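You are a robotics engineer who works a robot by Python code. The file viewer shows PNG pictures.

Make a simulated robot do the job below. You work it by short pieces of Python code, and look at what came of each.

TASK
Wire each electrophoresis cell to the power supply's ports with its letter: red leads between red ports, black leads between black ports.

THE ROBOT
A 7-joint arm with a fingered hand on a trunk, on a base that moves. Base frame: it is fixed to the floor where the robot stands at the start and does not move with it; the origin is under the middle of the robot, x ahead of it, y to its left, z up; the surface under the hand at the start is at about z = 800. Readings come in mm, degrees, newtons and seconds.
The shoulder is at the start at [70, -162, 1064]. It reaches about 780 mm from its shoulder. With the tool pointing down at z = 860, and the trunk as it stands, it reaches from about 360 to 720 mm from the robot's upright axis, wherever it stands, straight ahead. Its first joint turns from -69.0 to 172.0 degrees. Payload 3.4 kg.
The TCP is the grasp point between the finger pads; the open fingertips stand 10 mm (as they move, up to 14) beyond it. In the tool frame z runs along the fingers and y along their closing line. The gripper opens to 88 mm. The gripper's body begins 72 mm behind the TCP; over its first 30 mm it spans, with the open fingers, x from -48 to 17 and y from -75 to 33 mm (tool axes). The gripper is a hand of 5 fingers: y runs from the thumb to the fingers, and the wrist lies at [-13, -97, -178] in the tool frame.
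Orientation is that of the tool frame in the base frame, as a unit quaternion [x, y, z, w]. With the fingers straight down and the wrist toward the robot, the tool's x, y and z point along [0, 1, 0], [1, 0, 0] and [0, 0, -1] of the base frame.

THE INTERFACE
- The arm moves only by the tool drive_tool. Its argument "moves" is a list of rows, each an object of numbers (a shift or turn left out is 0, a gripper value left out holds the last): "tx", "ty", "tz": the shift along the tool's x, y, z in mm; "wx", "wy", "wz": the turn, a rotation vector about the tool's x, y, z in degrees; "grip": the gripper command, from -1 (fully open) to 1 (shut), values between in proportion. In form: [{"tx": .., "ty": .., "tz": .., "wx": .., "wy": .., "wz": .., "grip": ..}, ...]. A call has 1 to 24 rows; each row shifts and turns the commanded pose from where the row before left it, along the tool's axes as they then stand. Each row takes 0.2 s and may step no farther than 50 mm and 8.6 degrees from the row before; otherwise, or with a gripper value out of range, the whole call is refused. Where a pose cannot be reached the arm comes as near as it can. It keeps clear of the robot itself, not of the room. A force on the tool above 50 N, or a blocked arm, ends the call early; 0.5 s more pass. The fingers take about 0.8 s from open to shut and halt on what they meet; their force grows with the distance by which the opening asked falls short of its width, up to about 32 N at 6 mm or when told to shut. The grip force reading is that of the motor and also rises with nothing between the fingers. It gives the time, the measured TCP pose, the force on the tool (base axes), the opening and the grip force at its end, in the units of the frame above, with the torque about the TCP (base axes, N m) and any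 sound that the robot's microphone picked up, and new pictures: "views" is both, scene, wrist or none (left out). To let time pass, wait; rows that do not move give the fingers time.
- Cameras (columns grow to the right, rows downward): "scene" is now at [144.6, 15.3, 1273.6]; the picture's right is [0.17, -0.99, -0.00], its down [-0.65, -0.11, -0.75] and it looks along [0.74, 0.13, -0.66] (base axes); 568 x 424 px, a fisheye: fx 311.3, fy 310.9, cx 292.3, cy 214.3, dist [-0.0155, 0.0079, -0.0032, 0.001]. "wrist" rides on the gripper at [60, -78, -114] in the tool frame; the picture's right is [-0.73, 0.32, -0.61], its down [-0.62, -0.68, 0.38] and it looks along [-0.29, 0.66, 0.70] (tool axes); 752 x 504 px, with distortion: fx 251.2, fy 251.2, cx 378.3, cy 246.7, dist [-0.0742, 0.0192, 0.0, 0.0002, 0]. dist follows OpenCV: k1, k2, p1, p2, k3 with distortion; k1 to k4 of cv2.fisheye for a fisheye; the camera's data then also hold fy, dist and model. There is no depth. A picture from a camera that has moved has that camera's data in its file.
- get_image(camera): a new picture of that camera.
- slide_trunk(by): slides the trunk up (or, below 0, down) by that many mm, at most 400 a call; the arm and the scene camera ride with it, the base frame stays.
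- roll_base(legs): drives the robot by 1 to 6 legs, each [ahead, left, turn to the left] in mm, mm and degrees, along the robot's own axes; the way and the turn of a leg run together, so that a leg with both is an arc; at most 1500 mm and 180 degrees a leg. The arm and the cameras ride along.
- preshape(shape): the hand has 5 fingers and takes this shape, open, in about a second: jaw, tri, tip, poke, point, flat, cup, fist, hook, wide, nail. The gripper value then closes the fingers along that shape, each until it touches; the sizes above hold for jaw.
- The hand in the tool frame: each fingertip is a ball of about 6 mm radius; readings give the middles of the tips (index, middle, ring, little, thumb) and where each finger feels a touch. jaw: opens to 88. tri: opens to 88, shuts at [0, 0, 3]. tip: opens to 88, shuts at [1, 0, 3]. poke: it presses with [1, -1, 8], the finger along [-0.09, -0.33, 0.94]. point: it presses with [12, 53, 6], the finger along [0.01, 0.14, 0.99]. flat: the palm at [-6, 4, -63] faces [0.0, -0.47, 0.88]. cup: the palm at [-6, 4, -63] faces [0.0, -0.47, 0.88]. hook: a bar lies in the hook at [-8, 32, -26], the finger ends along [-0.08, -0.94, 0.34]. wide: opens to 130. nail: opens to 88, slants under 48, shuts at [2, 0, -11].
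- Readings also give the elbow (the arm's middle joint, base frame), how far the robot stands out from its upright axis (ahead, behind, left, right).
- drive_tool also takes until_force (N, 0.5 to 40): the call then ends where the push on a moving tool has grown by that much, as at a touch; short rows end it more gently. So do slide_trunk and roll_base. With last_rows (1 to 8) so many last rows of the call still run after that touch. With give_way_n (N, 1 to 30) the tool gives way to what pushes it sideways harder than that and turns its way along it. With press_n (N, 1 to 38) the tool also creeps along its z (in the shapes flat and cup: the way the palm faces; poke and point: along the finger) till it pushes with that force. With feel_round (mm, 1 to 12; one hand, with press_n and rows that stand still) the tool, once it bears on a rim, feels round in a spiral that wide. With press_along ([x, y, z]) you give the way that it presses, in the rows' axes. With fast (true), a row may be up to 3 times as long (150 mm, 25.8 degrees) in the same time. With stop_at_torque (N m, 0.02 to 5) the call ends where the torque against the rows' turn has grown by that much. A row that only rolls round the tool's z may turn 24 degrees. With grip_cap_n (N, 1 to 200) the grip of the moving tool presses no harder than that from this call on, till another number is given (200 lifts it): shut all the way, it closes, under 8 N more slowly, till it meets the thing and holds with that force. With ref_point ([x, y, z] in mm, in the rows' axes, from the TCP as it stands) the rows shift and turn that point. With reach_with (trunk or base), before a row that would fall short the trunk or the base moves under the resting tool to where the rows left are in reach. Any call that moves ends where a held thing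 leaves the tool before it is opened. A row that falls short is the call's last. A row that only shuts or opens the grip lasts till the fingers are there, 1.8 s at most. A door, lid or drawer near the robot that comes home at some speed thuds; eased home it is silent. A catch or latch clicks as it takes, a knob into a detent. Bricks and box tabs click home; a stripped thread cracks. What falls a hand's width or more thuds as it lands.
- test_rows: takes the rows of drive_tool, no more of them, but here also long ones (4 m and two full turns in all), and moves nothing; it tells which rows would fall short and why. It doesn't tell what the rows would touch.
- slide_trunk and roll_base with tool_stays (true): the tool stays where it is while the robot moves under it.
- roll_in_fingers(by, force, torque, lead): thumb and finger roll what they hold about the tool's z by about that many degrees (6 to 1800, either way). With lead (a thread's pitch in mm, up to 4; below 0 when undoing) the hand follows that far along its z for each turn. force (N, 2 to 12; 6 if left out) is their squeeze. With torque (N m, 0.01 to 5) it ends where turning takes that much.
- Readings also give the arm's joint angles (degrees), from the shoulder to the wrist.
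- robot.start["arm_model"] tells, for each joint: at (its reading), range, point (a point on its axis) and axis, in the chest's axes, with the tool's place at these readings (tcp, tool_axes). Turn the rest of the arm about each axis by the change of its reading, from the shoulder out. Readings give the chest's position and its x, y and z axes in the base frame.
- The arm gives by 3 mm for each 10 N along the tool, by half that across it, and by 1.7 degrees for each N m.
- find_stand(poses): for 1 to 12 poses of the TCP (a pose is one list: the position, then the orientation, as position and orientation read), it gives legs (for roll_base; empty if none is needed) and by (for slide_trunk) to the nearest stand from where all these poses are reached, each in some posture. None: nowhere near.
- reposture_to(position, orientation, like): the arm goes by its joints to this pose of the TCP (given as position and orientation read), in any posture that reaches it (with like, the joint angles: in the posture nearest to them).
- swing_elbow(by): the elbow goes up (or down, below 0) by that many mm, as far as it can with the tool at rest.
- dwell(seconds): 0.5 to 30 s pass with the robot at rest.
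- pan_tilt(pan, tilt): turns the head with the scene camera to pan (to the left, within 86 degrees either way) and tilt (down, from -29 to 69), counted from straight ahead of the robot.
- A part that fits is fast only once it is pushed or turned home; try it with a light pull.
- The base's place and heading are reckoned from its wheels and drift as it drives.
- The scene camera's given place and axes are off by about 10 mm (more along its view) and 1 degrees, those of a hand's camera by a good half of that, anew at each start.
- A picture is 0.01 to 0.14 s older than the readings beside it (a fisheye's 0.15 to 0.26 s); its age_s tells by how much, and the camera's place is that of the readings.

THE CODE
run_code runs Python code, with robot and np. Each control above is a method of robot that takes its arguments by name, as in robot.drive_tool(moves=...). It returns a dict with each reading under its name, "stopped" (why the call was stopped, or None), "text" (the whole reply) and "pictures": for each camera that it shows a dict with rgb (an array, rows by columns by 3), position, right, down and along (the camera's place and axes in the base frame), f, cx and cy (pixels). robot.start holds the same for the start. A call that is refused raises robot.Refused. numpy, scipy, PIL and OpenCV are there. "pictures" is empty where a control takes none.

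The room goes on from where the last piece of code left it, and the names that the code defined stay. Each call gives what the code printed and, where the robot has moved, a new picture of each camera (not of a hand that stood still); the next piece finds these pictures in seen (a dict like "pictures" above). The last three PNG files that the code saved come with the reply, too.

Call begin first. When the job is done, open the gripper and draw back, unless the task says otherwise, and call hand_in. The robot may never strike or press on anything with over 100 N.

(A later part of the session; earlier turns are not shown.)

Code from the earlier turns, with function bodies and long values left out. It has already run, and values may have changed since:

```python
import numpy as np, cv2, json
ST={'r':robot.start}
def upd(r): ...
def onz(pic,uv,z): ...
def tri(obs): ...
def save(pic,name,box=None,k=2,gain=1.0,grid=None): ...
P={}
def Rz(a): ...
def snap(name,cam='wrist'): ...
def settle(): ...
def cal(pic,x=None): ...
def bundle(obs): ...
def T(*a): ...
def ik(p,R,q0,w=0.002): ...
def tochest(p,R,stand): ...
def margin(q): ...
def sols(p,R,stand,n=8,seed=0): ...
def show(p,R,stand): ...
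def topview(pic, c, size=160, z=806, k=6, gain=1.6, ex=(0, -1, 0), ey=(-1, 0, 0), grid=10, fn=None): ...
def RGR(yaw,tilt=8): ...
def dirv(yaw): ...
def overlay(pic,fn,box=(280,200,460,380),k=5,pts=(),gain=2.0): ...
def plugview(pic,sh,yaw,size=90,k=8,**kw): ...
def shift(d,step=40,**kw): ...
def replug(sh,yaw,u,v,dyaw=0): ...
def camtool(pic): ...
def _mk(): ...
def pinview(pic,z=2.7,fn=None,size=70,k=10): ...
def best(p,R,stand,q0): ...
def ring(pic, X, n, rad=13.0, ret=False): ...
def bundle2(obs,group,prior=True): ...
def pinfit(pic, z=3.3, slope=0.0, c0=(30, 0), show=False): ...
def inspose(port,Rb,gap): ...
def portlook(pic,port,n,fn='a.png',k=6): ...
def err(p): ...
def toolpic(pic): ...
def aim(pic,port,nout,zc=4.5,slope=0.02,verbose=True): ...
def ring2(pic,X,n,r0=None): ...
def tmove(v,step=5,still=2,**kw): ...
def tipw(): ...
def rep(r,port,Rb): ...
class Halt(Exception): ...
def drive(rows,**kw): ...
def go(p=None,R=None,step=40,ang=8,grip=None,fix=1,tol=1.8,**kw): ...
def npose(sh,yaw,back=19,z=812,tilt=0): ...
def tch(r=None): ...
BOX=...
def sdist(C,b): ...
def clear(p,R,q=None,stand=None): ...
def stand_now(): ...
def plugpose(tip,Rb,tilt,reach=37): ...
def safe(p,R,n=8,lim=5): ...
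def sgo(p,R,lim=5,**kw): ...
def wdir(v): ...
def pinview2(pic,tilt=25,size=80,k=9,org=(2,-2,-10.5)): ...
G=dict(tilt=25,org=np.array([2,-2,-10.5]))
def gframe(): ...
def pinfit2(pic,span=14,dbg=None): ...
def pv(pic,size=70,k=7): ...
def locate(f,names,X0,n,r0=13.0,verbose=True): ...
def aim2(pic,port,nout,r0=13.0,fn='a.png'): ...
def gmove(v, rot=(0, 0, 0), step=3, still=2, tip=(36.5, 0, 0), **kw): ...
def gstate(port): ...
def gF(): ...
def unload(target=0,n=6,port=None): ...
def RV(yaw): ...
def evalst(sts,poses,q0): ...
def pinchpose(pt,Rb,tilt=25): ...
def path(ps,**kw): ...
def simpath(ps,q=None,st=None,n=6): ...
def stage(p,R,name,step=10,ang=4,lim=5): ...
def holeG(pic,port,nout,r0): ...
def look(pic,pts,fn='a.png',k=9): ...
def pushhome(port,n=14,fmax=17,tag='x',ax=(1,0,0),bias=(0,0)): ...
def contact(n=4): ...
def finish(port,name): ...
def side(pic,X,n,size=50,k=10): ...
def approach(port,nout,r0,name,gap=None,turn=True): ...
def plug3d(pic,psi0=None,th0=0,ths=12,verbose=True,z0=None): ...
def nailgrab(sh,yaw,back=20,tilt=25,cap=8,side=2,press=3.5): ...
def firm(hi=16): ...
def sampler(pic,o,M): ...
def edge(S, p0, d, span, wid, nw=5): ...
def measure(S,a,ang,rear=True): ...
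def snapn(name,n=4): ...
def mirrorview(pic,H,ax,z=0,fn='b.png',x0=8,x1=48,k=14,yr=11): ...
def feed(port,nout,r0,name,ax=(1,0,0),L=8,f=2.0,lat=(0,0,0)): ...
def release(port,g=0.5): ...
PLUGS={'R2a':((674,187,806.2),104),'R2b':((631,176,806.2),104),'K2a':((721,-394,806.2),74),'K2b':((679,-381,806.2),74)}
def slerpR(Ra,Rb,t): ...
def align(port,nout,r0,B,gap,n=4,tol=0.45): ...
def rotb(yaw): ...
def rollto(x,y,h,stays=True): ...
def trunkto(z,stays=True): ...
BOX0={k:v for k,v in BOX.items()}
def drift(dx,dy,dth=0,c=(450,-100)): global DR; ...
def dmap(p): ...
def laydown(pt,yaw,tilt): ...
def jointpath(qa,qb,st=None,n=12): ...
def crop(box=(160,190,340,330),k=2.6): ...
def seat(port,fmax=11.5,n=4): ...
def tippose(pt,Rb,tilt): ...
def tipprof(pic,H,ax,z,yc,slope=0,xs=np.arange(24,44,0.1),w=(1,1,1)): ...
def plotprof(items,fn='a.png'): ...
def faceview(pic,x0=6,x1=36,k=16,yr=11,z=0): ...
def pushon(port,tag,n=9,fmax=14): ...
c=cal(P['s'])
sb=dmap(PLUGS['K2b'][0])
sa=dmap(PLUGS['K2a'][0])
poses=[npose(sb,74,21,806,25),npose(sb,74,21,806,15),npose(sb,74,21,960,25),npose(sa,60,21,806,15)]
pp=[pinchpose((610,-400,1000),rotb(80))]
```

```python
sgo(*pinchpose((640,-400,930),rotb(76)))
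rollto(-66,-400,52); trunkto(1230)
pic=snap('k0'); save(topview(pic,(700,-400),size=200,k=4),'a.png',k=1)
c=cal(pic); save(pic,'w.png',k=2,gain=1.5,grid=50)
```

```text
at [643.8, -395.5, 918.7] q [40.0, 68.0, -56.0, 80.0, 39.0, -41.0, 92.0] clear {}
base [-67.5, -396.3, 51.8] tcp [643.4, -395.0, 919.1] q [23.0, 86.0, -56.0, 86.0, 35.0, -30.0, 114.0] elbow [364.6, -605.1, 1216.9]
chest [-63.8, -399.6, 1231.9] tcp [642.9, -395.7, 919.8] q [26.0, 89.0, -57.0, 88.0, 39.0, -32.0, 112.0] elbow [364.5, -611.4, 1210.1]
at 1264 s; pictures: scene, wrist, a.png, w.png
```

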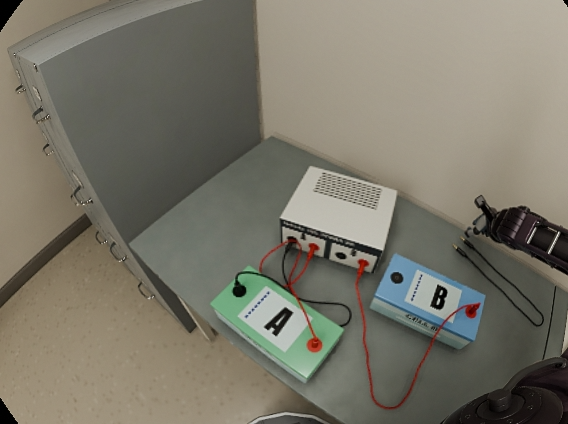

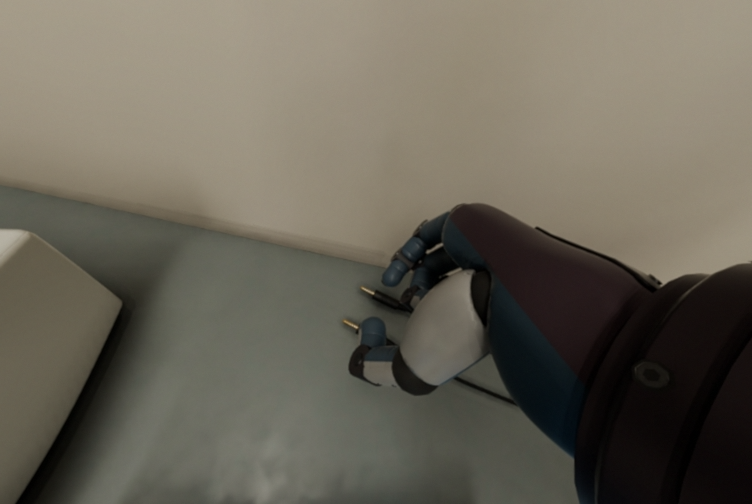

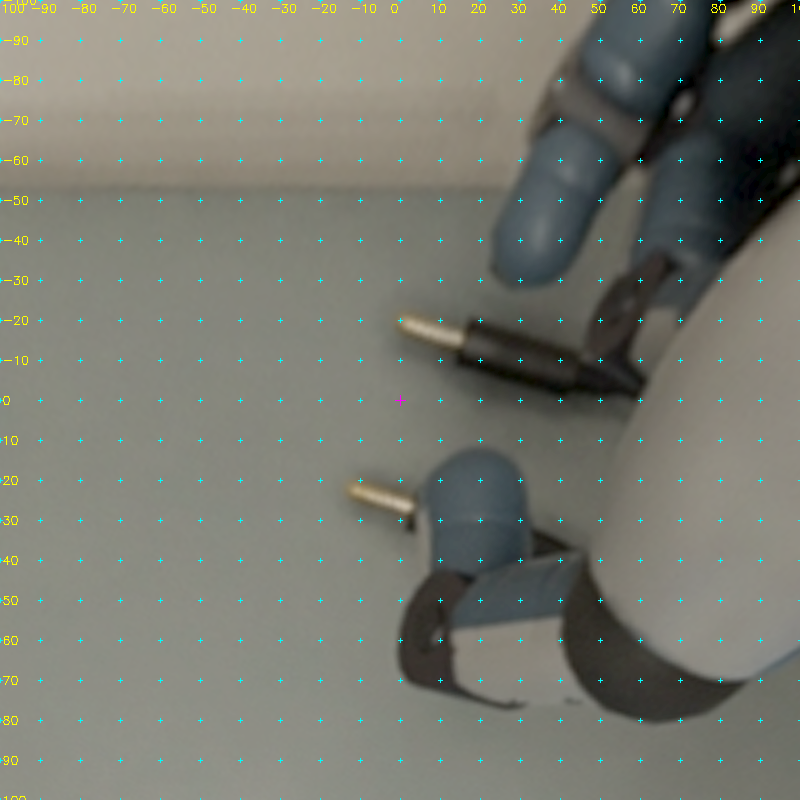

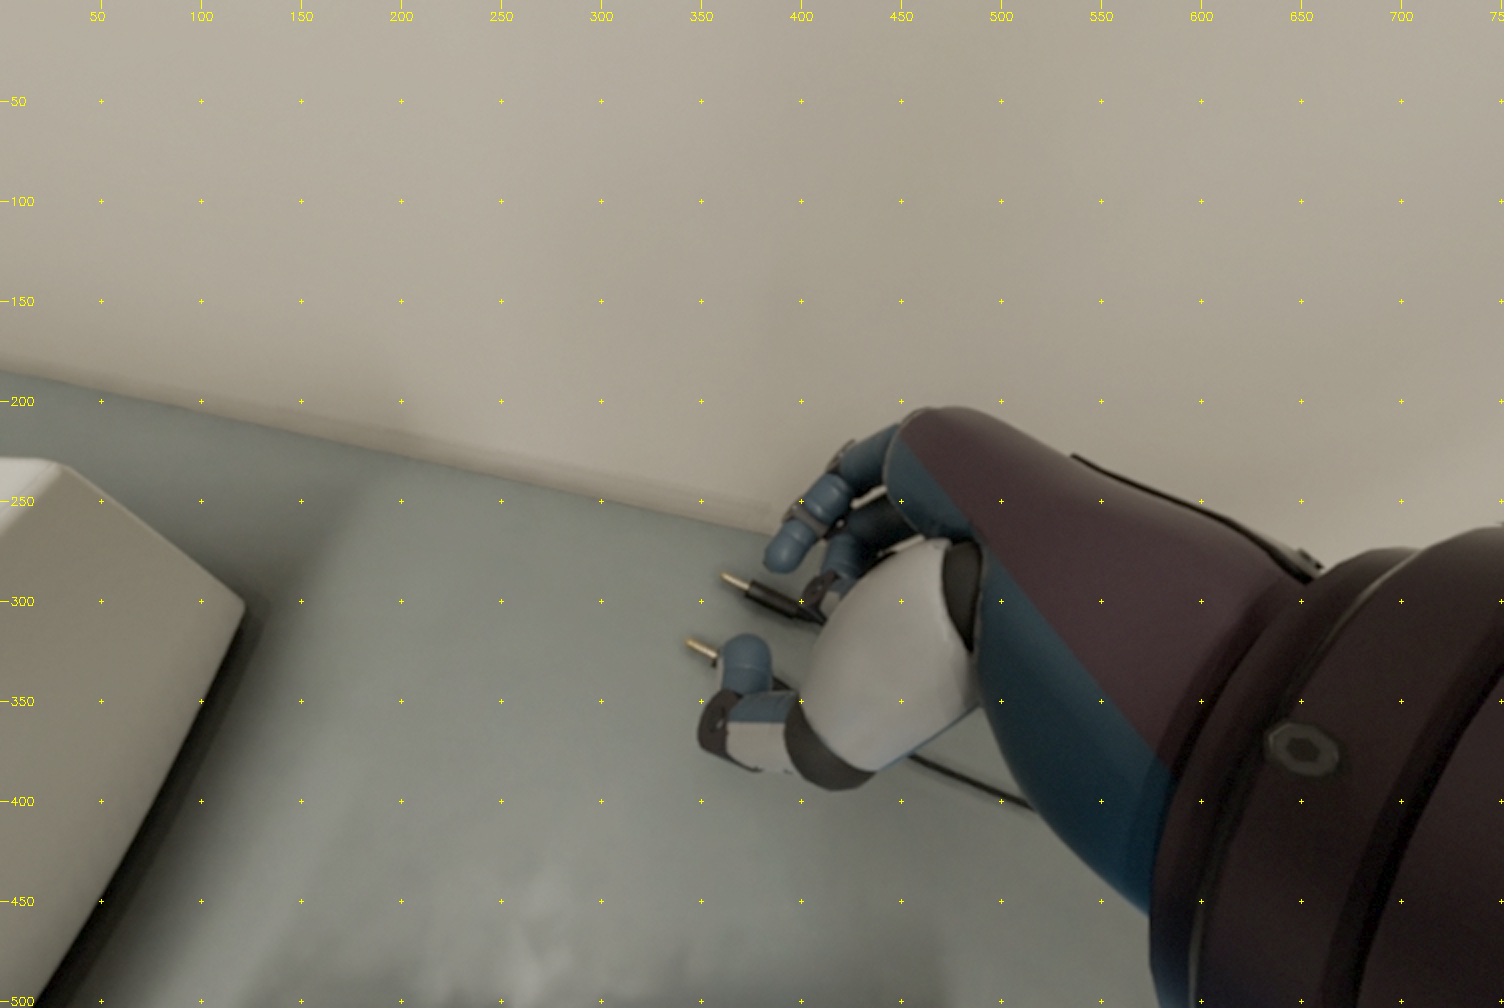

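```python
drift(-5,-20); BOX['wall']=((1265,0),0,(500,3000),3000)
sh=np.array([672.6,-403.5,806.2]); yaw=74; G['tilt']=25
simpath([npose(sh,yaw,20,830,25),npose(sh,yaw,20,805,25)])
sgo(*npose(sh,yaw,20,832,25),step=10,until_force=4); pic=snap('k1'); plugview(pic,sh,yaw,fn='a.png',gain=2.0)
save(snap('s','scene'),'s.png',box=(340,160,568,380),k=4,gain=1.4)
```

```text
[ 667.9 -420.   819.2] [24, 73, -60, 64, 34, -19, 110] margin 51 {'table': (25, 13)}
   [ 667.9 -420.   794.2] [24, 69, -60, 57, 33, -16, 109] margin 55 {'table': (0, 13), 'Brplug': (27, 30), 'B': (27, 31)}
at [668.5, -419.9, 820.3] q [23.0, 74.0, -58.0, 64.0, 35.0, -20.0, 109.0] clear {}
at 1269 s; pictures: scene, wrist, a.png, s.png
```

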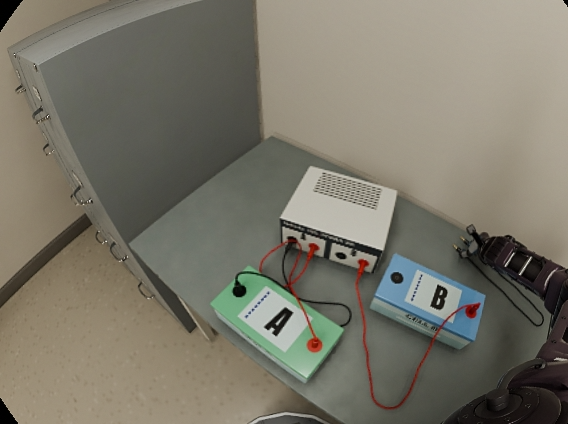

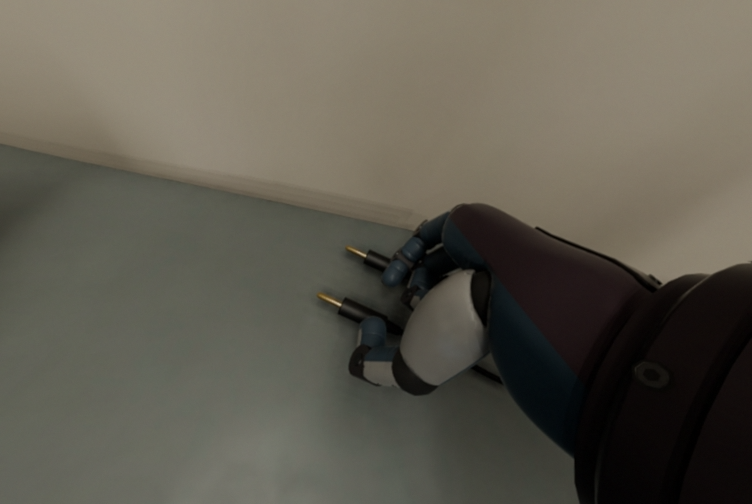

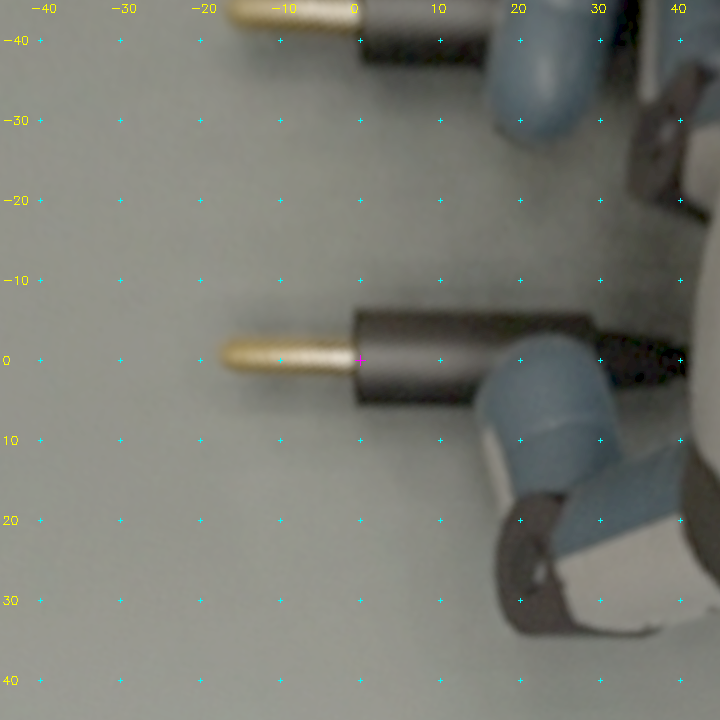

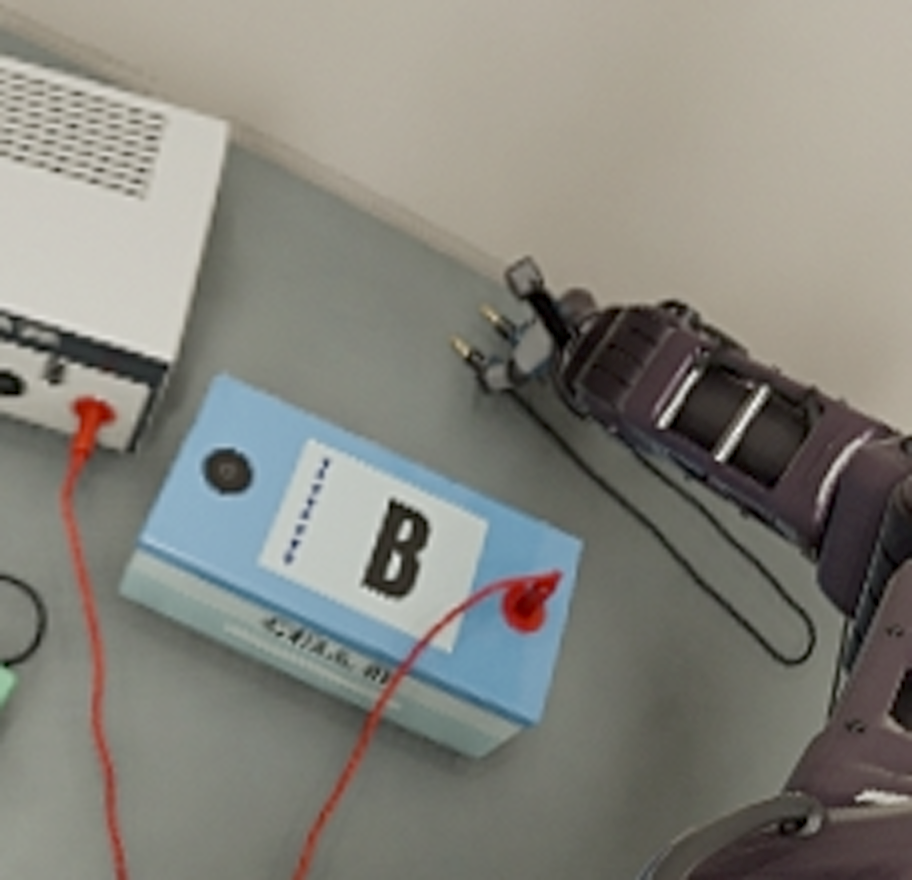

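```python
sh,yaw=replug(sh,yaw,-0.6,-0.4,-0.8)
nailgrab(sh,yaw,back=20.5); firm(); contact(2)
pic=snapn('g2'); B,d,q=plug3d(pic); ims=[pv(pic)]; crops=[]
pp=[pinchpose((650,-385,850),rotb(85)),pinchpose((605,-335,870),rotb(105))]; simpath(pp)
for i,q in enumerate(pp): stage(*q,'m%d'%i,step=8); crops.append(crop((380,170,568,350),3.5))
save(np.hstack(ims),'a.png',k=1); save(np.hstack(crops),'s.png',k=1)
```

```text
z 805.9 w 22.4 gf 0.0 F [0.06, -0.39, 0.05] idx [1.6, 17.6, -10.0] None th [2.0, -17.7, -11.0] None others 
  [stop] stopped in row 8: the force on the tool changed by as much as was asked; the commanded pose now lies on the row's line, as far along as the tool got
  z 796.3 w 22.0 gf 0.1 F [-0.3, 0.2, 1.0] idx [1.6, 17.6, -10.0] [-2.3, 12.8, -4.6] th [2.0, -17.7, -11.0] None others 
  z 795.8 w 22.7 gf 0.2 F [0.68, -0.32, 1.97] idx [1.8, 16.5, -11.4] [-2.2, 14.5, -4.5] th [2.0, -16.8, -12.3] [-2.0, -17.7, -4.9] others 
  z 796.3 w 8.3 gf 5.2 F [-0.23, -0.25, 2.87] idx [2.4, 7.8, -11.6] [0.9, 5.2, -9.5] th [2.3, -12.7, -11.6] [0.9, -9.3, -10.2] others 
  z 803.8 w 7.8 gf 3.5 F [-0.11, -0.01, -0.18] idx [3.4, 7.8, -11.3] [3.0, 4.1, -10.4] th [3.1, -13.0, -11.8] [2.3, -8.5, -11.0] others 
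  z 803.7 w 7.5 gf 3.7 F [-0.12, -0.11, -0.46] idx [3.4, 7.8, -11.3] [2.5, 3.3, -9.7] th [2.7, -11.6, -12.4] [2.0, -7.3, -10.6] others 
  z 803.7 w 6.8 gf 7.2 F [-0.05, -0.11, -0.21] idx [3.4, 7.8, -11.3] [3.5, 3.9, -10.4] th [2.7, -11.6, -12.4] [2.7, -6.9, -11.3] others 
  contacts G [ 0.9  6.7 -0.3] [ 1.1 -5.6 -1. ] tips [ 0.9  9.8 -1.3] [-0.2 -9.6 -2. ] F [-0.1  0.2 -0. ] gf 7.2 mid None
  pin base [21.2 -0.3] tip [37.9 -0.2] ang 0.2 wid 4.4
  plug pitch -1.9 yaw -0.0 (fingers 0.3) shoulder 21.2 tip [37.9 -0.2  0.3] pinch [ 0.  -0.2 -1. ]
   [ 652.2 -382.6  839.6] [29, 76, -63, 69, 43, -17, 96] margin 59 {'table': (15, 13)}
   [ 606.3 -331.9  859.6] [40, 79, -75, 77, 70, -11, 60] margin 65 {}
at [651.7, -382.5, 840.0] q [28.0, 76.0, -62.0, 70.0, 42.0, -17.0, 97.0] clear {}
  z 840.0 w 6.7 gf 7.1 F [-0.1, 0.29, 0.19] idx [3.4, 7.8, -11.3] [3.1, 4.7, -9.8] th [2.7, -11.6, -12.4] [3.2, -7.6, -11.1] others 
  pin base [21.1  0.1] tip [38.1  0.4] ang 1.2 wid 4.4
at [606.1, -331.5, 859.2] q [39.0, 79.0, -75.0, 78.0, 65.0, -11.0, 64.0] clear {}
  z 859.2 w 6.7 gf 7.6 F [-0.63, -0.03, -0.21] idx [3.4, 7.8, -11.3] [3.0, 3.5, -10.1] th [2.7, -11.6, -12.4] [2.9, -6.9, -10.7] others 
  pin base [21.3  0.3] tip [38.4  0.9] ang 2.1 wid 4.9
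at 1285 s; pictures: scene, wrist, a.png, s.png
```

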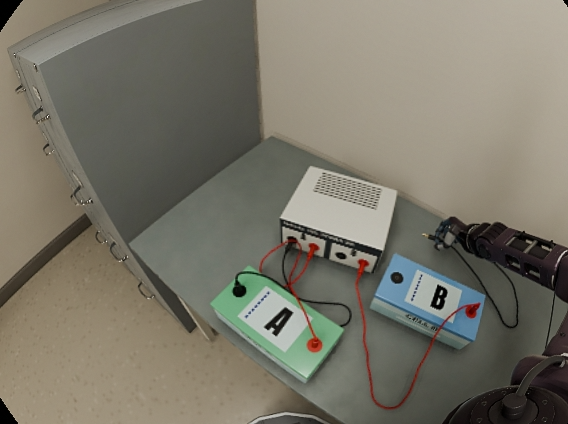

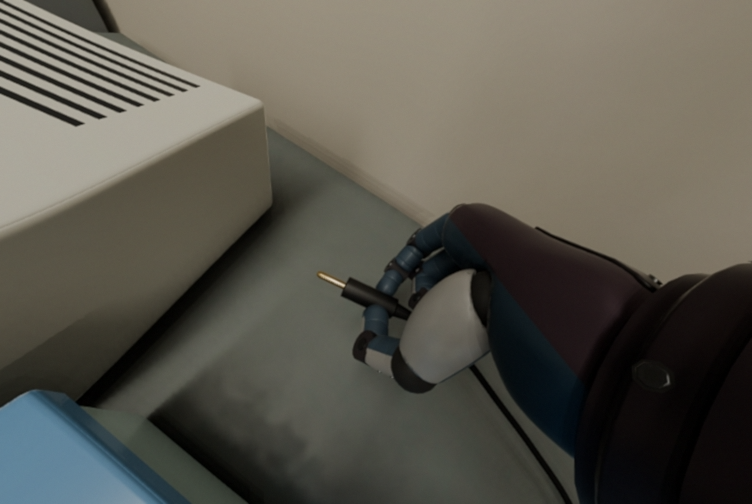

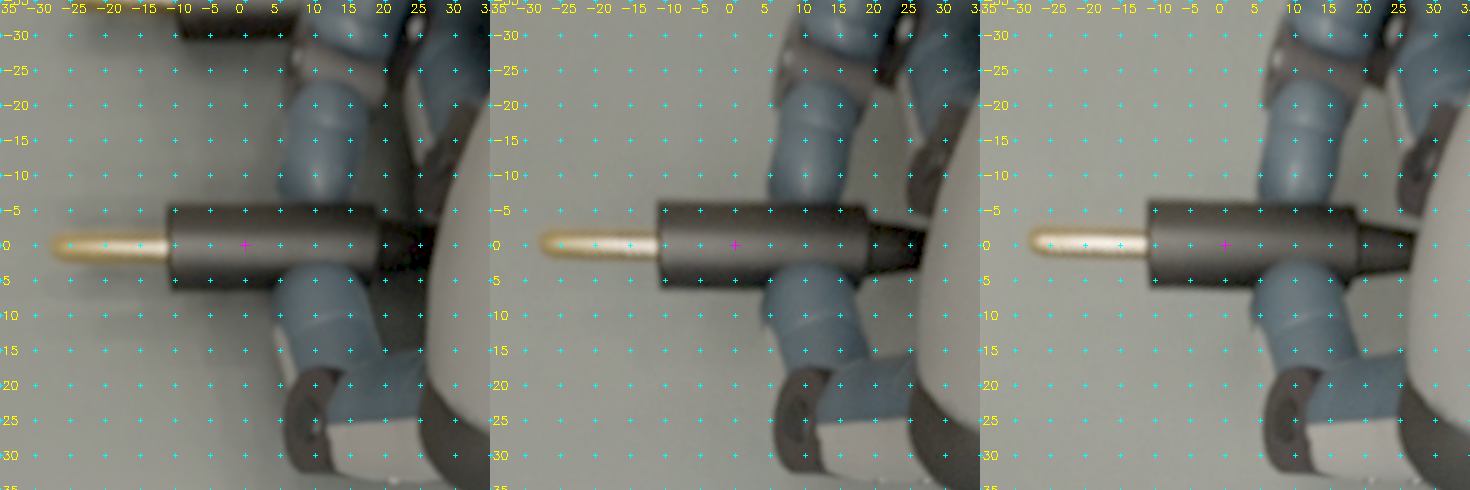

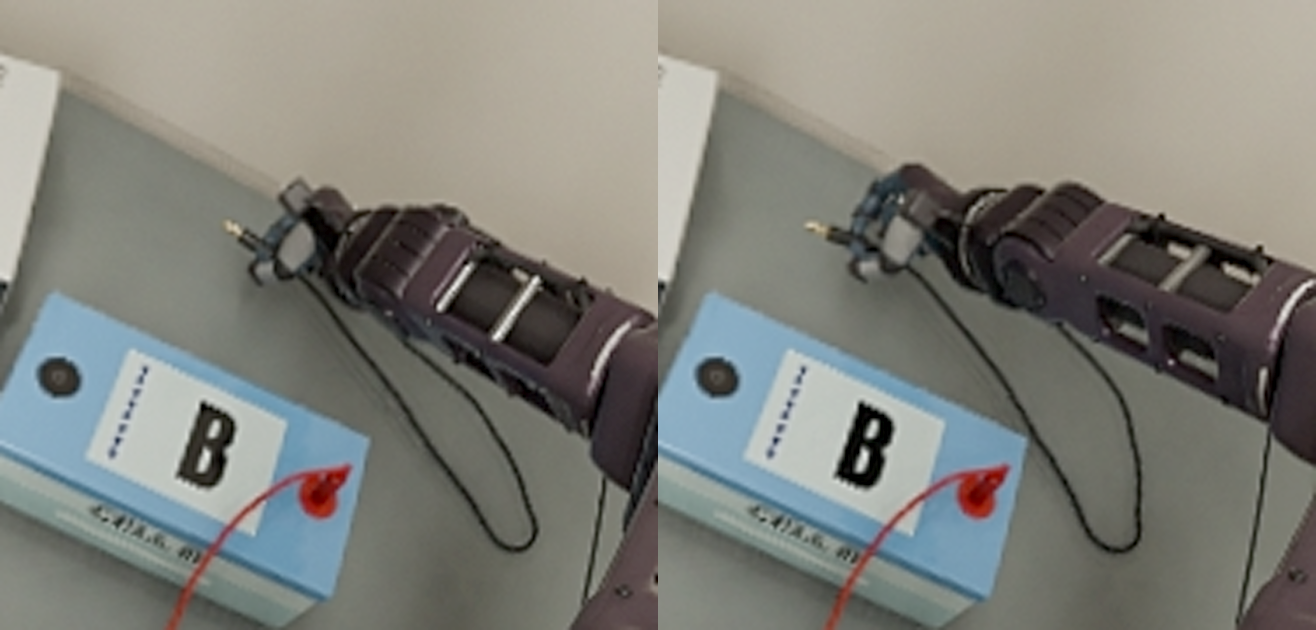

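```python
ims=[]
Rh=slerpR(rotb(105),RV(0),0.35)
stage(*pinchpose((570,-320,930),Rh),'m0',step=8)
rollto(-72,-280,25); trunkto(1290); rollto(-85,-170,3)
r=upd(robot.pan_tilt(pan=-15,tilt=48)); r=settle()
pp=[pinchpose((530,-310,955),slerpR(rotb(105),RV(0),0.7)),pinchpose((490,-305,965),RV(0))]; simpath(pp)
for i,q in enumerate(pp): stage(*q,'m%d'%(i+1),step=8)
save(np.hstack(ims),'a.png',k=1); save(snap('s','scene'),'s.png',k=2,gain=1.4)
```

```text
at [574.9, -319.7, 920.9] q [32.0, 87.0, -63.0, 104.0, 14.0, -31.0, 79.0] clear {}
  z 920.9 w 6.8 gf 7.1 F [-0.23, -0.06, -0.27] idx [3.4, 7.8, -11.3] [3.5, 3.9, -9.6] th [2.6, -10.0, -11.9] [3.9, -7.1, -10.7] others 
  pin base [21.   0.6] tip [38.1  1.2] ang 2.1 wid 4.3
base [-74.7, -282.2, 25.0] tcp [577.4, -316.7, 919.9] q [53.0, 64.0, -72.0, 92.0, 43.0, -28.0, 33.0] elbow [292.8, -581.7, 1146.9]
chest [-68.8, -282.1, 1291.3] tcp [577.1, -316.5, 920.7] q [46.0, 60.0, -71.0, 84.0, 36.0, -22.0, 36.0] elbow [292.8, -566.3, 1173.9]
base [-80.3, -166.7, 3.1] tcp [575.9, -316.2, 921.2] q [64.0, 38.0, -89.0, 60.0, 102.0, -16.0, -32.0] elbow [239.9, -479.9, 1178.8]
   [ 538.9 -309.6  948.8] [51, 48, -74, 85, 43, -12, -19] margin 54 {}
   [ 500.4 -303.   962.4] [38, 53, -66, 95, 19, -5, -34] margin 49 {}
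at [539.2, -309.5, 950.6] q [53.0, 49.0, -77.0, 85.0, 39.0, -11.0, -14.0] clear {}
  z 950.6 w 6.8 gf 7.0 F [0.23, -0.21, 0.21] idx [3.4, 7.8, -11.3] [3.2, 4.0, -10.0] th [2.6, -10.0, -11.9] [2.8, -7.1, -11.4] others 
  pin base [21.5  1.3] tip [38.2  2.8] ang 4.9 wid 3.7
at [501.0, -303.8, 960.8] q [40.0, 54.0, -68.0, 95.0, 15.0, -5.0, -28.0] clear {}
  z 960.8 w 6.8 gf 7.3 F [-0.2, -0.19, -0.56] idx [3.4, 7.8, -11.3] [3.3, 3.7, -11.0] th [2.6, -10.0, -11.9] [3.0, -6.9, -11.0] others 
  pin base [21.2  2.4] tip [38.5  5.3] ang 9.6 wid 4.1
at 1309 s; pictures: scene, wrist, a.png, s.png
```

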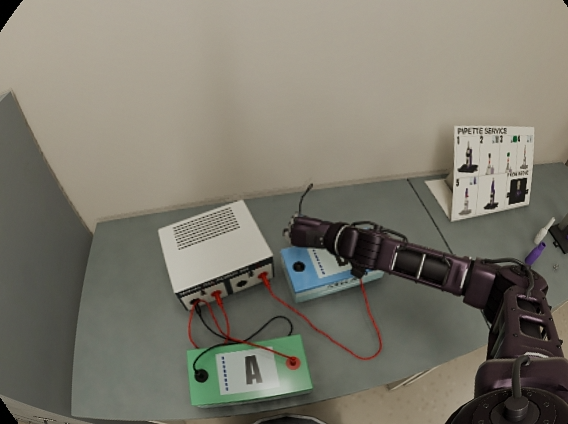

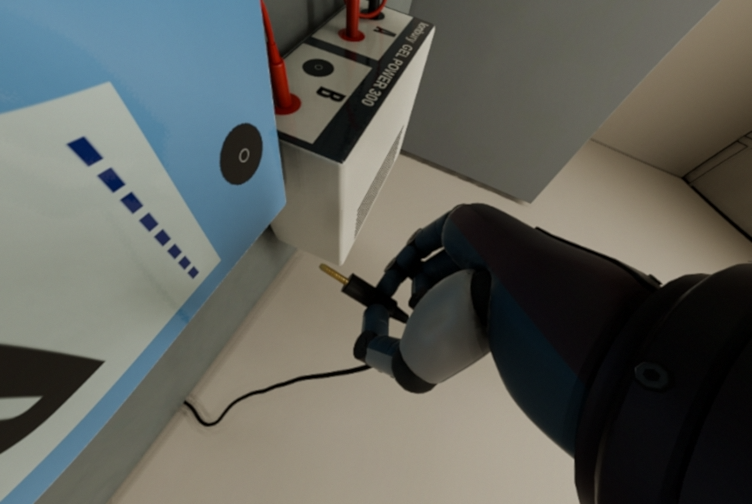

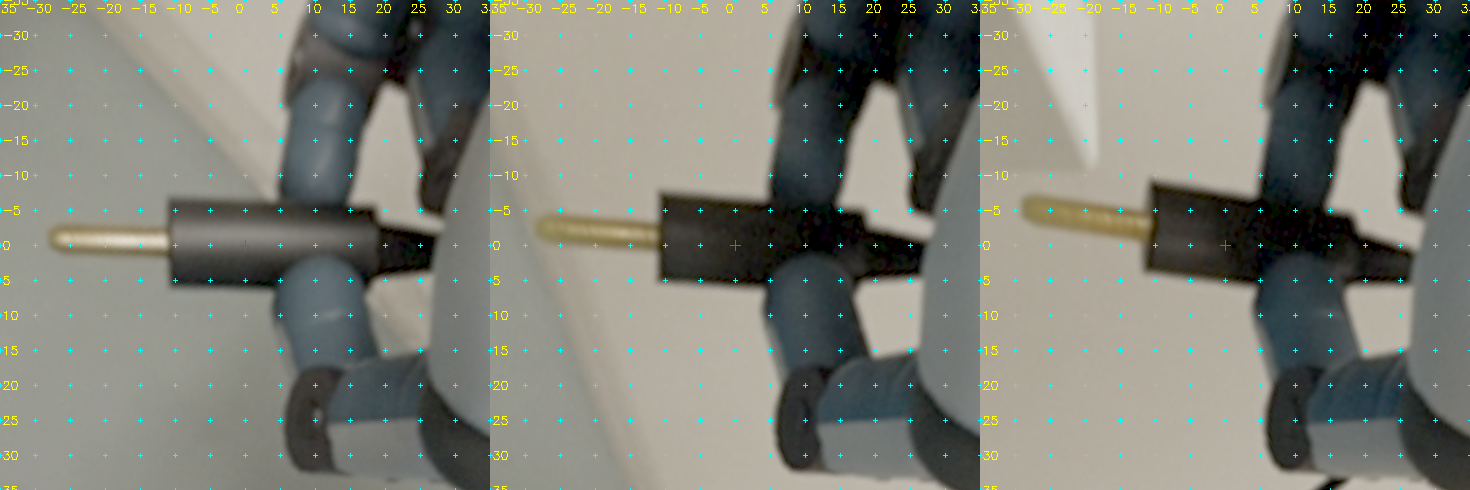

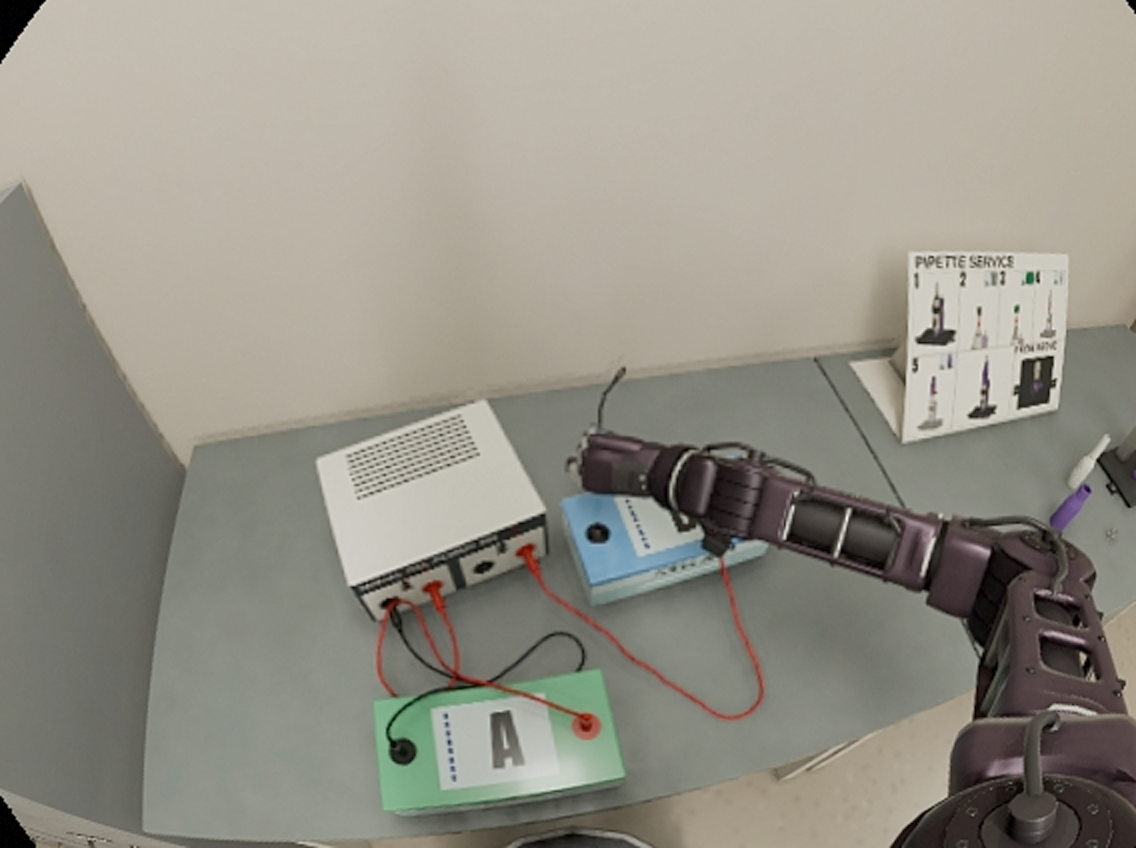

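```python
contact(2)
sc=snapn.__wrapped__ if False else snap('s','scene'); save(sc,'s.png',box=(260,160,360,240),k=10,gain=1.3,grid=10)
pic=snapn('w0'); save(pic,'w.png',box=(130,330,390,490),k=4,gain=1.3,grid=20)
cs,cw=cal(sc),cal(pic); print(tri([(cs,(311.5,184.5)),(cw,(208,425))]), onz(cw,(185,403),800.5), onz(cw,(185,403),800.5))
```

```text
contacts G [0.8 6.  0.1] [ 0.5 -5.2 -1. ] tips [ 0.9  9.8 -1.3] [-0.  -8.  -1.5] F [0.4 0.2 0.2] gf 7.1 mid None
(array([ 739.1, -398.5,  848.4]), [0.9, 0.9]) [ 766.9 -392.4  800.5] [ 766.9 -392.4  800.5]
at 1310 s; pictures: scene, wrist, s.png, w.png
```

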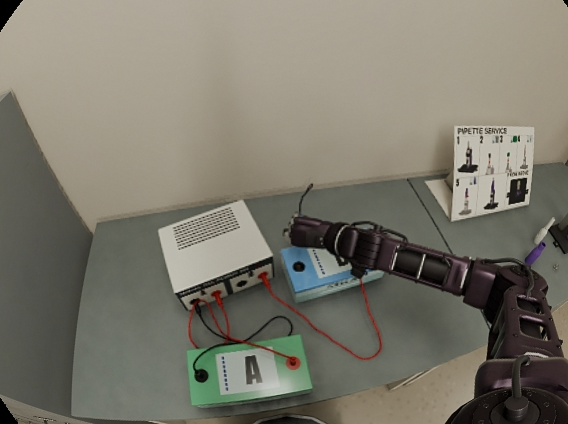

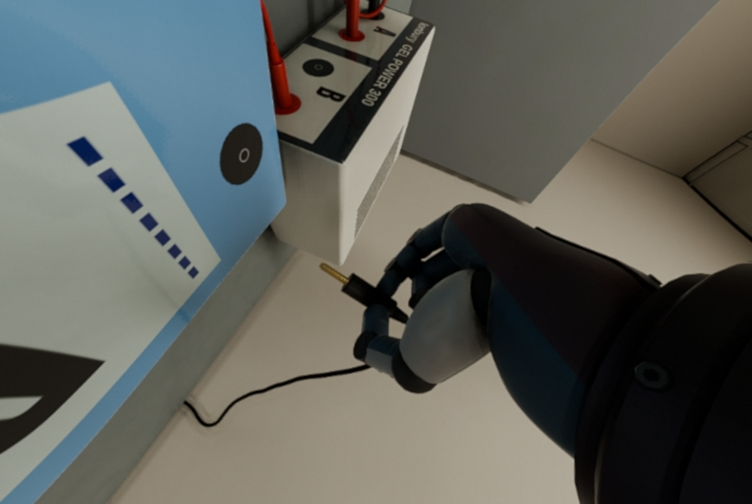

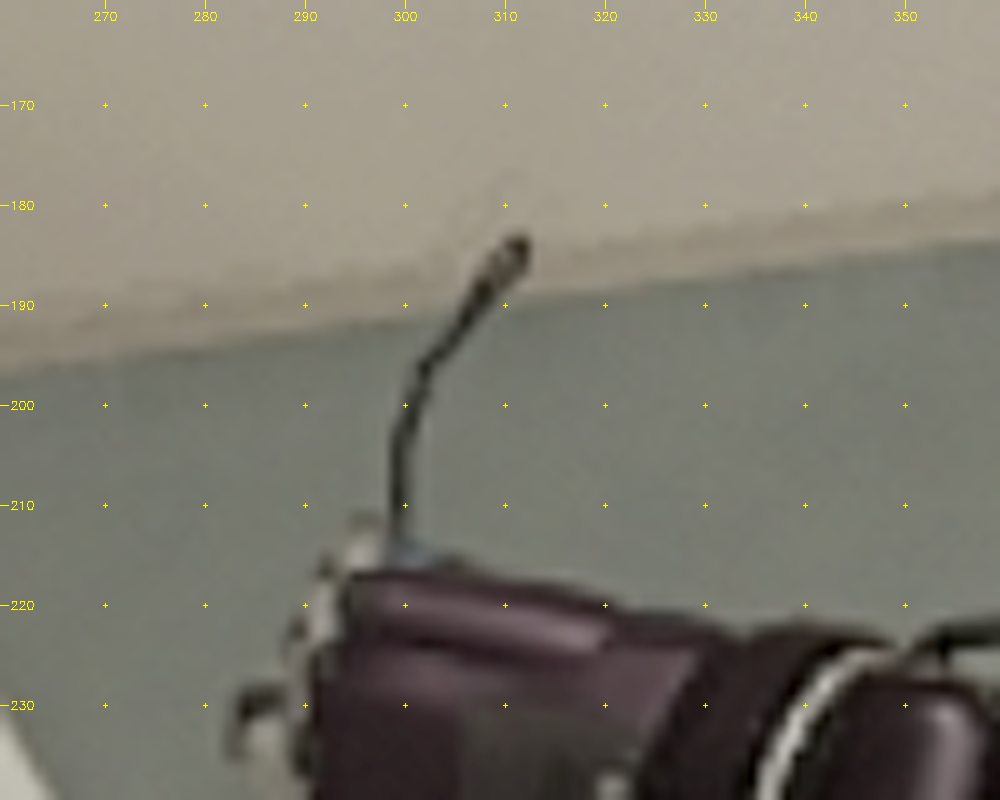

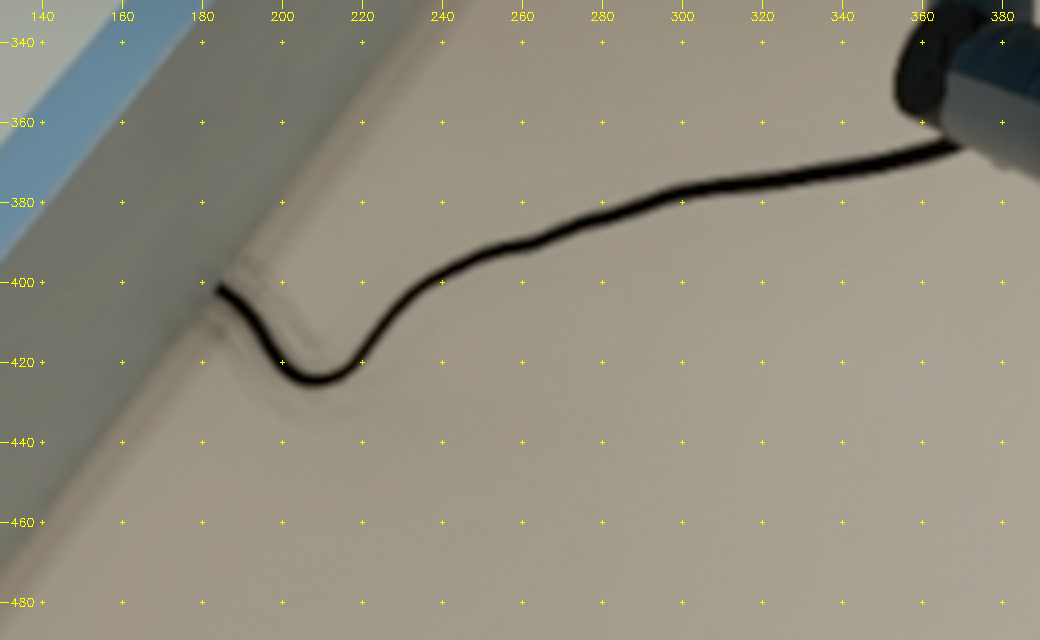

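```python
RU=RV(0)@Rz(90)
pp=[pinchpose((550,-330,1050),RV(0)@Rz(45)),pinchpose((640,-365,1125),RU),pinchpose((735,-393,1175),RU),pinchpose((742,-395,1350),RU),pinchpose((742,-395,1500),RU),pinchpose((600,-480,1600),RU)]
q0=np.array(ST['r']['joint angles'])
for st in [(-70,-250,20,1290),(-70,-250,20,1440),(-70,-200,10,1440),(-70,-300,30,1440)]:
    q=q0.copy(); out=[]
    for p,R in pp:
        q,m=best(p,R,st,q); out.append((round(m),q.round(0).astype(int).tolist(),clear(p,R,q,st)))
    print(st); [print('   ',o) for o in out]
```

```text
(-70, -250, 20, 1290)
    (52, [11, 57, -30, 92, 45, 24, -30], {})
    (33, [30, 43, -30, 62, 46, 48, 6], {})
    (-12, [61, 31, -37, 12, 22, 60, 33], {'wall': (26, 13)})
    (37, [68, 41, -31, 39, 12, 32, 42], {'wall': (19, 13)})
    (26, [92, 38, -38, 28, -12, 26, 66], {'wall': (19, 13)})
    (39, [107, 71, -65, 72, -48, 6, 133], {})
(-70, -250, 20, 1440)
    (31, [18, 38, -39, 52, 24, 50, -17], {})
    (-30, [39, 24, -36, 12, 32, 77, 21], {})
    (-70, [49, 28, -35, 12, 28, 64, 26], {'wall': (26, 13)})
    (-11, [64, 32, -36, 12, 20, 58, 35], {'wall': (19, 13)})
    (37, [68, 41, -32, 39, 13, 32, 41], {'wall': (19, 13)})
    (56, [39, 69, -5, 88, 22, 5, 50], {})
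(-70, -200, 10, 1440)
    (23, [30, 31, -47, 36, 14, 58, -7], {})
    (-48, [43, 20, -38, 12, 26, 74, 24], {})
    (-92, [52, 22, -38, 12, 23, 62, 28], {'wall': (26, 13)})
    (-35, [67, 25, -38, 12, 16, 55, 38], {'wall': (19, 13)})
    (-12, [82, 26, -40, 12, 6, 46, 49], {'wall': (19, 13)})
    (67, [62, 62, -30, 76, 13, 14, 61], {})
(-70, -300, 30, 1440)
    (36, [7, 40, -27, 60, 29, 45, -25], {})
    (-15, [35, 27, -27, 12, 32, 79, 18], {})
    (-53, [44, 33, -27, 12, 28, 66, 23], {'wall': (26, 13)})
    (32, [48, 43, -22, 34, 23, 47, 27], {'wall': (19, 13)})
    (53, [55, 51, -19, 55, 21, 22, 31], {'wall': (19, 13)})
    (47, [12, 69, 26, 97, 34, -3, 33], {})
at 1310 s; pictures: none, as the robot has not moved
```

```python
ims=[];crops=[]
rollto(-70,-250,18)
stage(*pp[0],'m0',step=8,ang=4); stage(*pp[1],'m1',step=8,ang=4); contact(2)
rollto(-68,-310,36); trunkto(1245)
r=upd(robot.pan_tilt(pan=-42,tilt=35)); r=settle()
simpath([pp[2]]); save(np.hstack(ims),'a.png',k=1); save(snap('s','scene'),'s.png',k=2,gain=1.3)
```

```text
base [-69.9, -249.5, 17.8] tcp [500.6, -304.8, 960.6] q [11.0, 54.0, -37.0, 108.0, 1.0, -19.0, -22.0] elbow [175.0, -594.8, 1104.3]
at [562.5, -326.6, 1051.1] q [10.0, 48.0, -20.0, 91.0, 14.0, 18.0, -6.0] clear {}
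  z 1051.1 w 6.8 gf 7.0 F [0.12, -0.38, -0.01] idx [3.4, 7.8, -11.3] [3.5, 4.1, -9.7] th [2.6, -10.0, -11.9] [1.6, -7.2, -9.9] others 
  pin base [21.3  4.8] tip [38.9  8.8] ang 12.9 wid 4.1
at [648.7, -361.8, 1124.8] q [28.0, 34.0, -18.0, 61.0, 27.0, 43.0, 15.0] clear {}
  z 1124.8 w 5.1 gf 7.1 F [0.31, -0.06, -0.32] idx [3.2, 7.3, -10.1] [2.1, 4.2, -9.2] th [2.2, -12.5, -11.5] [2.6, -7.6, -8.5] others 
  pin base [21.3  2.8] tip [39.   5.6] ang 9.1 wid 4.3
  contacts G [0.7 6.2 1.6] [ 1.  -5.7  0.8] tips [ 1.3  9.3 -0.1] [ -0.2 -10.5  -1. ] F [-0.  -0.1  0.1] gf 7.0 mid None
base [-67.2, -312.8, 35.7] tcp [649.1, -369.4, 1125.6] q [6.0, 39.0, 6.0, 76.0, 35.0, 38.0, 4.0] elbow [242.3, -534.7, 1055.3]
chest [-66.3, -315.3, 1246.7] tcp [648.0, -369.0, 1125.4] q [6.0, 40.0, 10.0, 84.0, 37.0, 30.0, 2.0] elbow [241.8, -543.0, 1017.6]
   [ 745.4 -390.4 1177. ] [34, 50, -10, 52, 31, 37, 20] margin 44 {'wall': (26, 13)}
at 1330 s; pictures: scene, wrist, a.png, s.png
```

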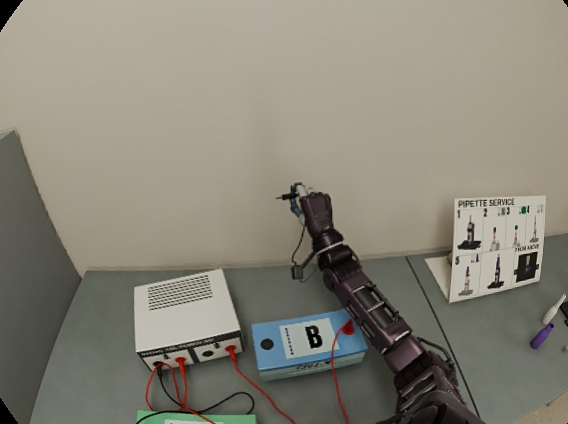

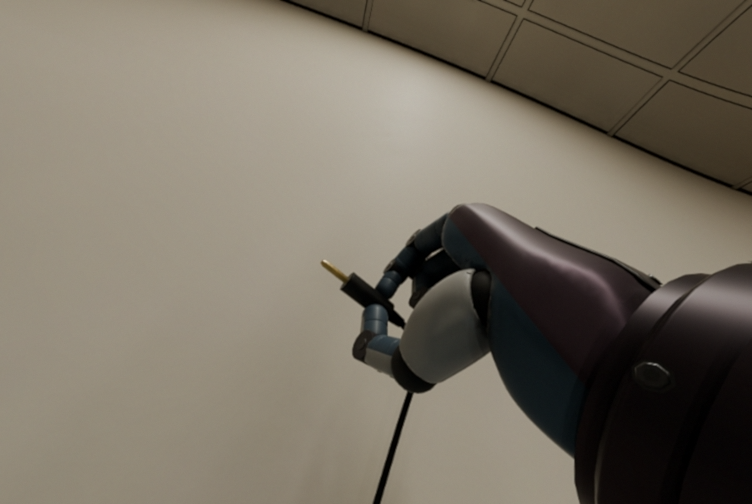

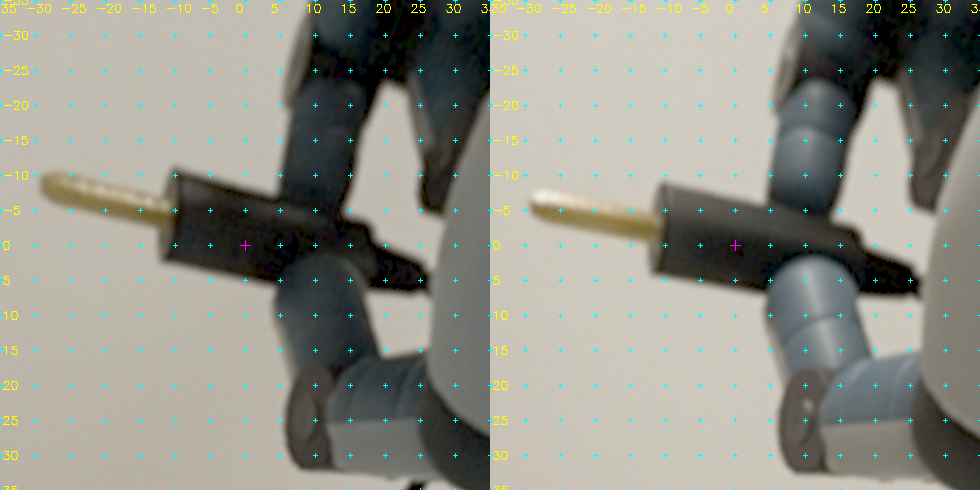

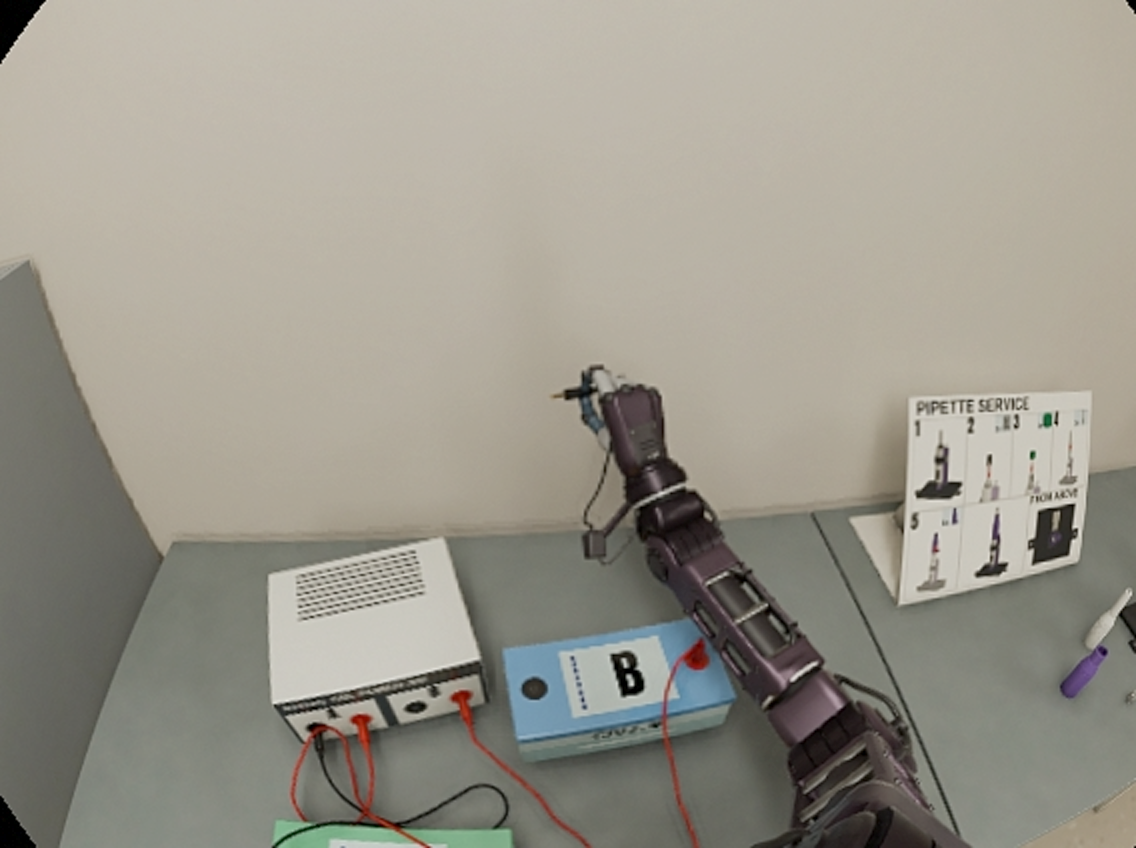

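```python
import inspect
r=robot.dwell(seconds=0.5); print(r['text'])
print(pp)
a=robot.get_image(camera='scene'); b=robot.get_image(camera='wrist')
from PIL import Image
Image.fromarray(a['pictures']['scene']['rgb']).save('s.png'); Image.fromarray(b['pictures']['wrist']['rgb']).save('w.png')
```

```text
clock: 1330.6
position: [648.0, -369.0, 1125.3]
orientation: [0.385, 0.594, 0.595, 0.38]
force: [0.7, -0.9, -0.5]
mean force: [0.17, 0.08, -0.52]
wrist_torque: [0.04, 0.01, -0.04]
width: 5.1
gripper_force: 7.0
shape: nail
fingertips: [[3.2, 7.3, -10.1], [-7.4, -2.1, -49.5], [-20.9, -3.9, -55.5], [-30.8, -4.0, -59.6], [3.7, -12.8, -10.8]]
touch: [[2.8, 3.6, -9.3], -, -, -, [3.2, -8.5, -8.9]]
joint angles: [5.5, 40.3, 10.4, 83.8, 37.1, 29.7, 1.7]
elbow: [241.8, -543.0, 1017.6]
trunk travel left (down, up): [-731.0, 209.0]
robot x, y, heading: [-67.2, -312.8, 35.7]
stands out: [549.0, 261.0, 261.0, 501.0]
chest position: [-66.3, -315.4, 1246.7]
chest axes: [[0.813, 0.5823, -0.0003], [-0.5823, 0.813, 0.0023], [0.0016, -0.0017, 1.0]]
head pan, tilt: [-42.1, 35.1]
[(array([ 560.4, -326.7, 1049.6]), array([[-0.4,  0. ,  0.9],
       [ 0.6,  0.7,  0.3],
       [-0.6,  0.7, -0.3]])), (array([ 650.4, -362.4, 1127. ]), array([[-0.4,  0. ,  0.9],
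       [ 0.9,  0. ,  0.4],
       [-0. ,  1. , -0. ]])), (array([ 745.4, -390.4, 1177. ]), array([[-0.4,  0. ,  0.9],
       [ 0.9,  0. ,  0.4],
       [-0. ,  1. , -0. ]])), (array([ 752.4, -392.4, 1352. ]), array([[-0.4,  0. ,  0.9],
       [ 0.9,  0. ,  0.4],
       [-0. ,  1. , -0. ]])), (array([ 752.4, -392.4, 1502. ]), array([[-0.4,  0. ,  0.9],
       [ 0.9,  0. ,  0.4],
       [-0. ,  1. , -0. ]])), (array([ 610.4, -477.4, 1602. ]), array([[-0.4,  0. ,  0.9],
       [ 0.9,  0. ,  0.4],
       [-0. ,  1. , -0. ]]))]
at 1331 s; pictures: scene, wrist, s.png, w.png
```

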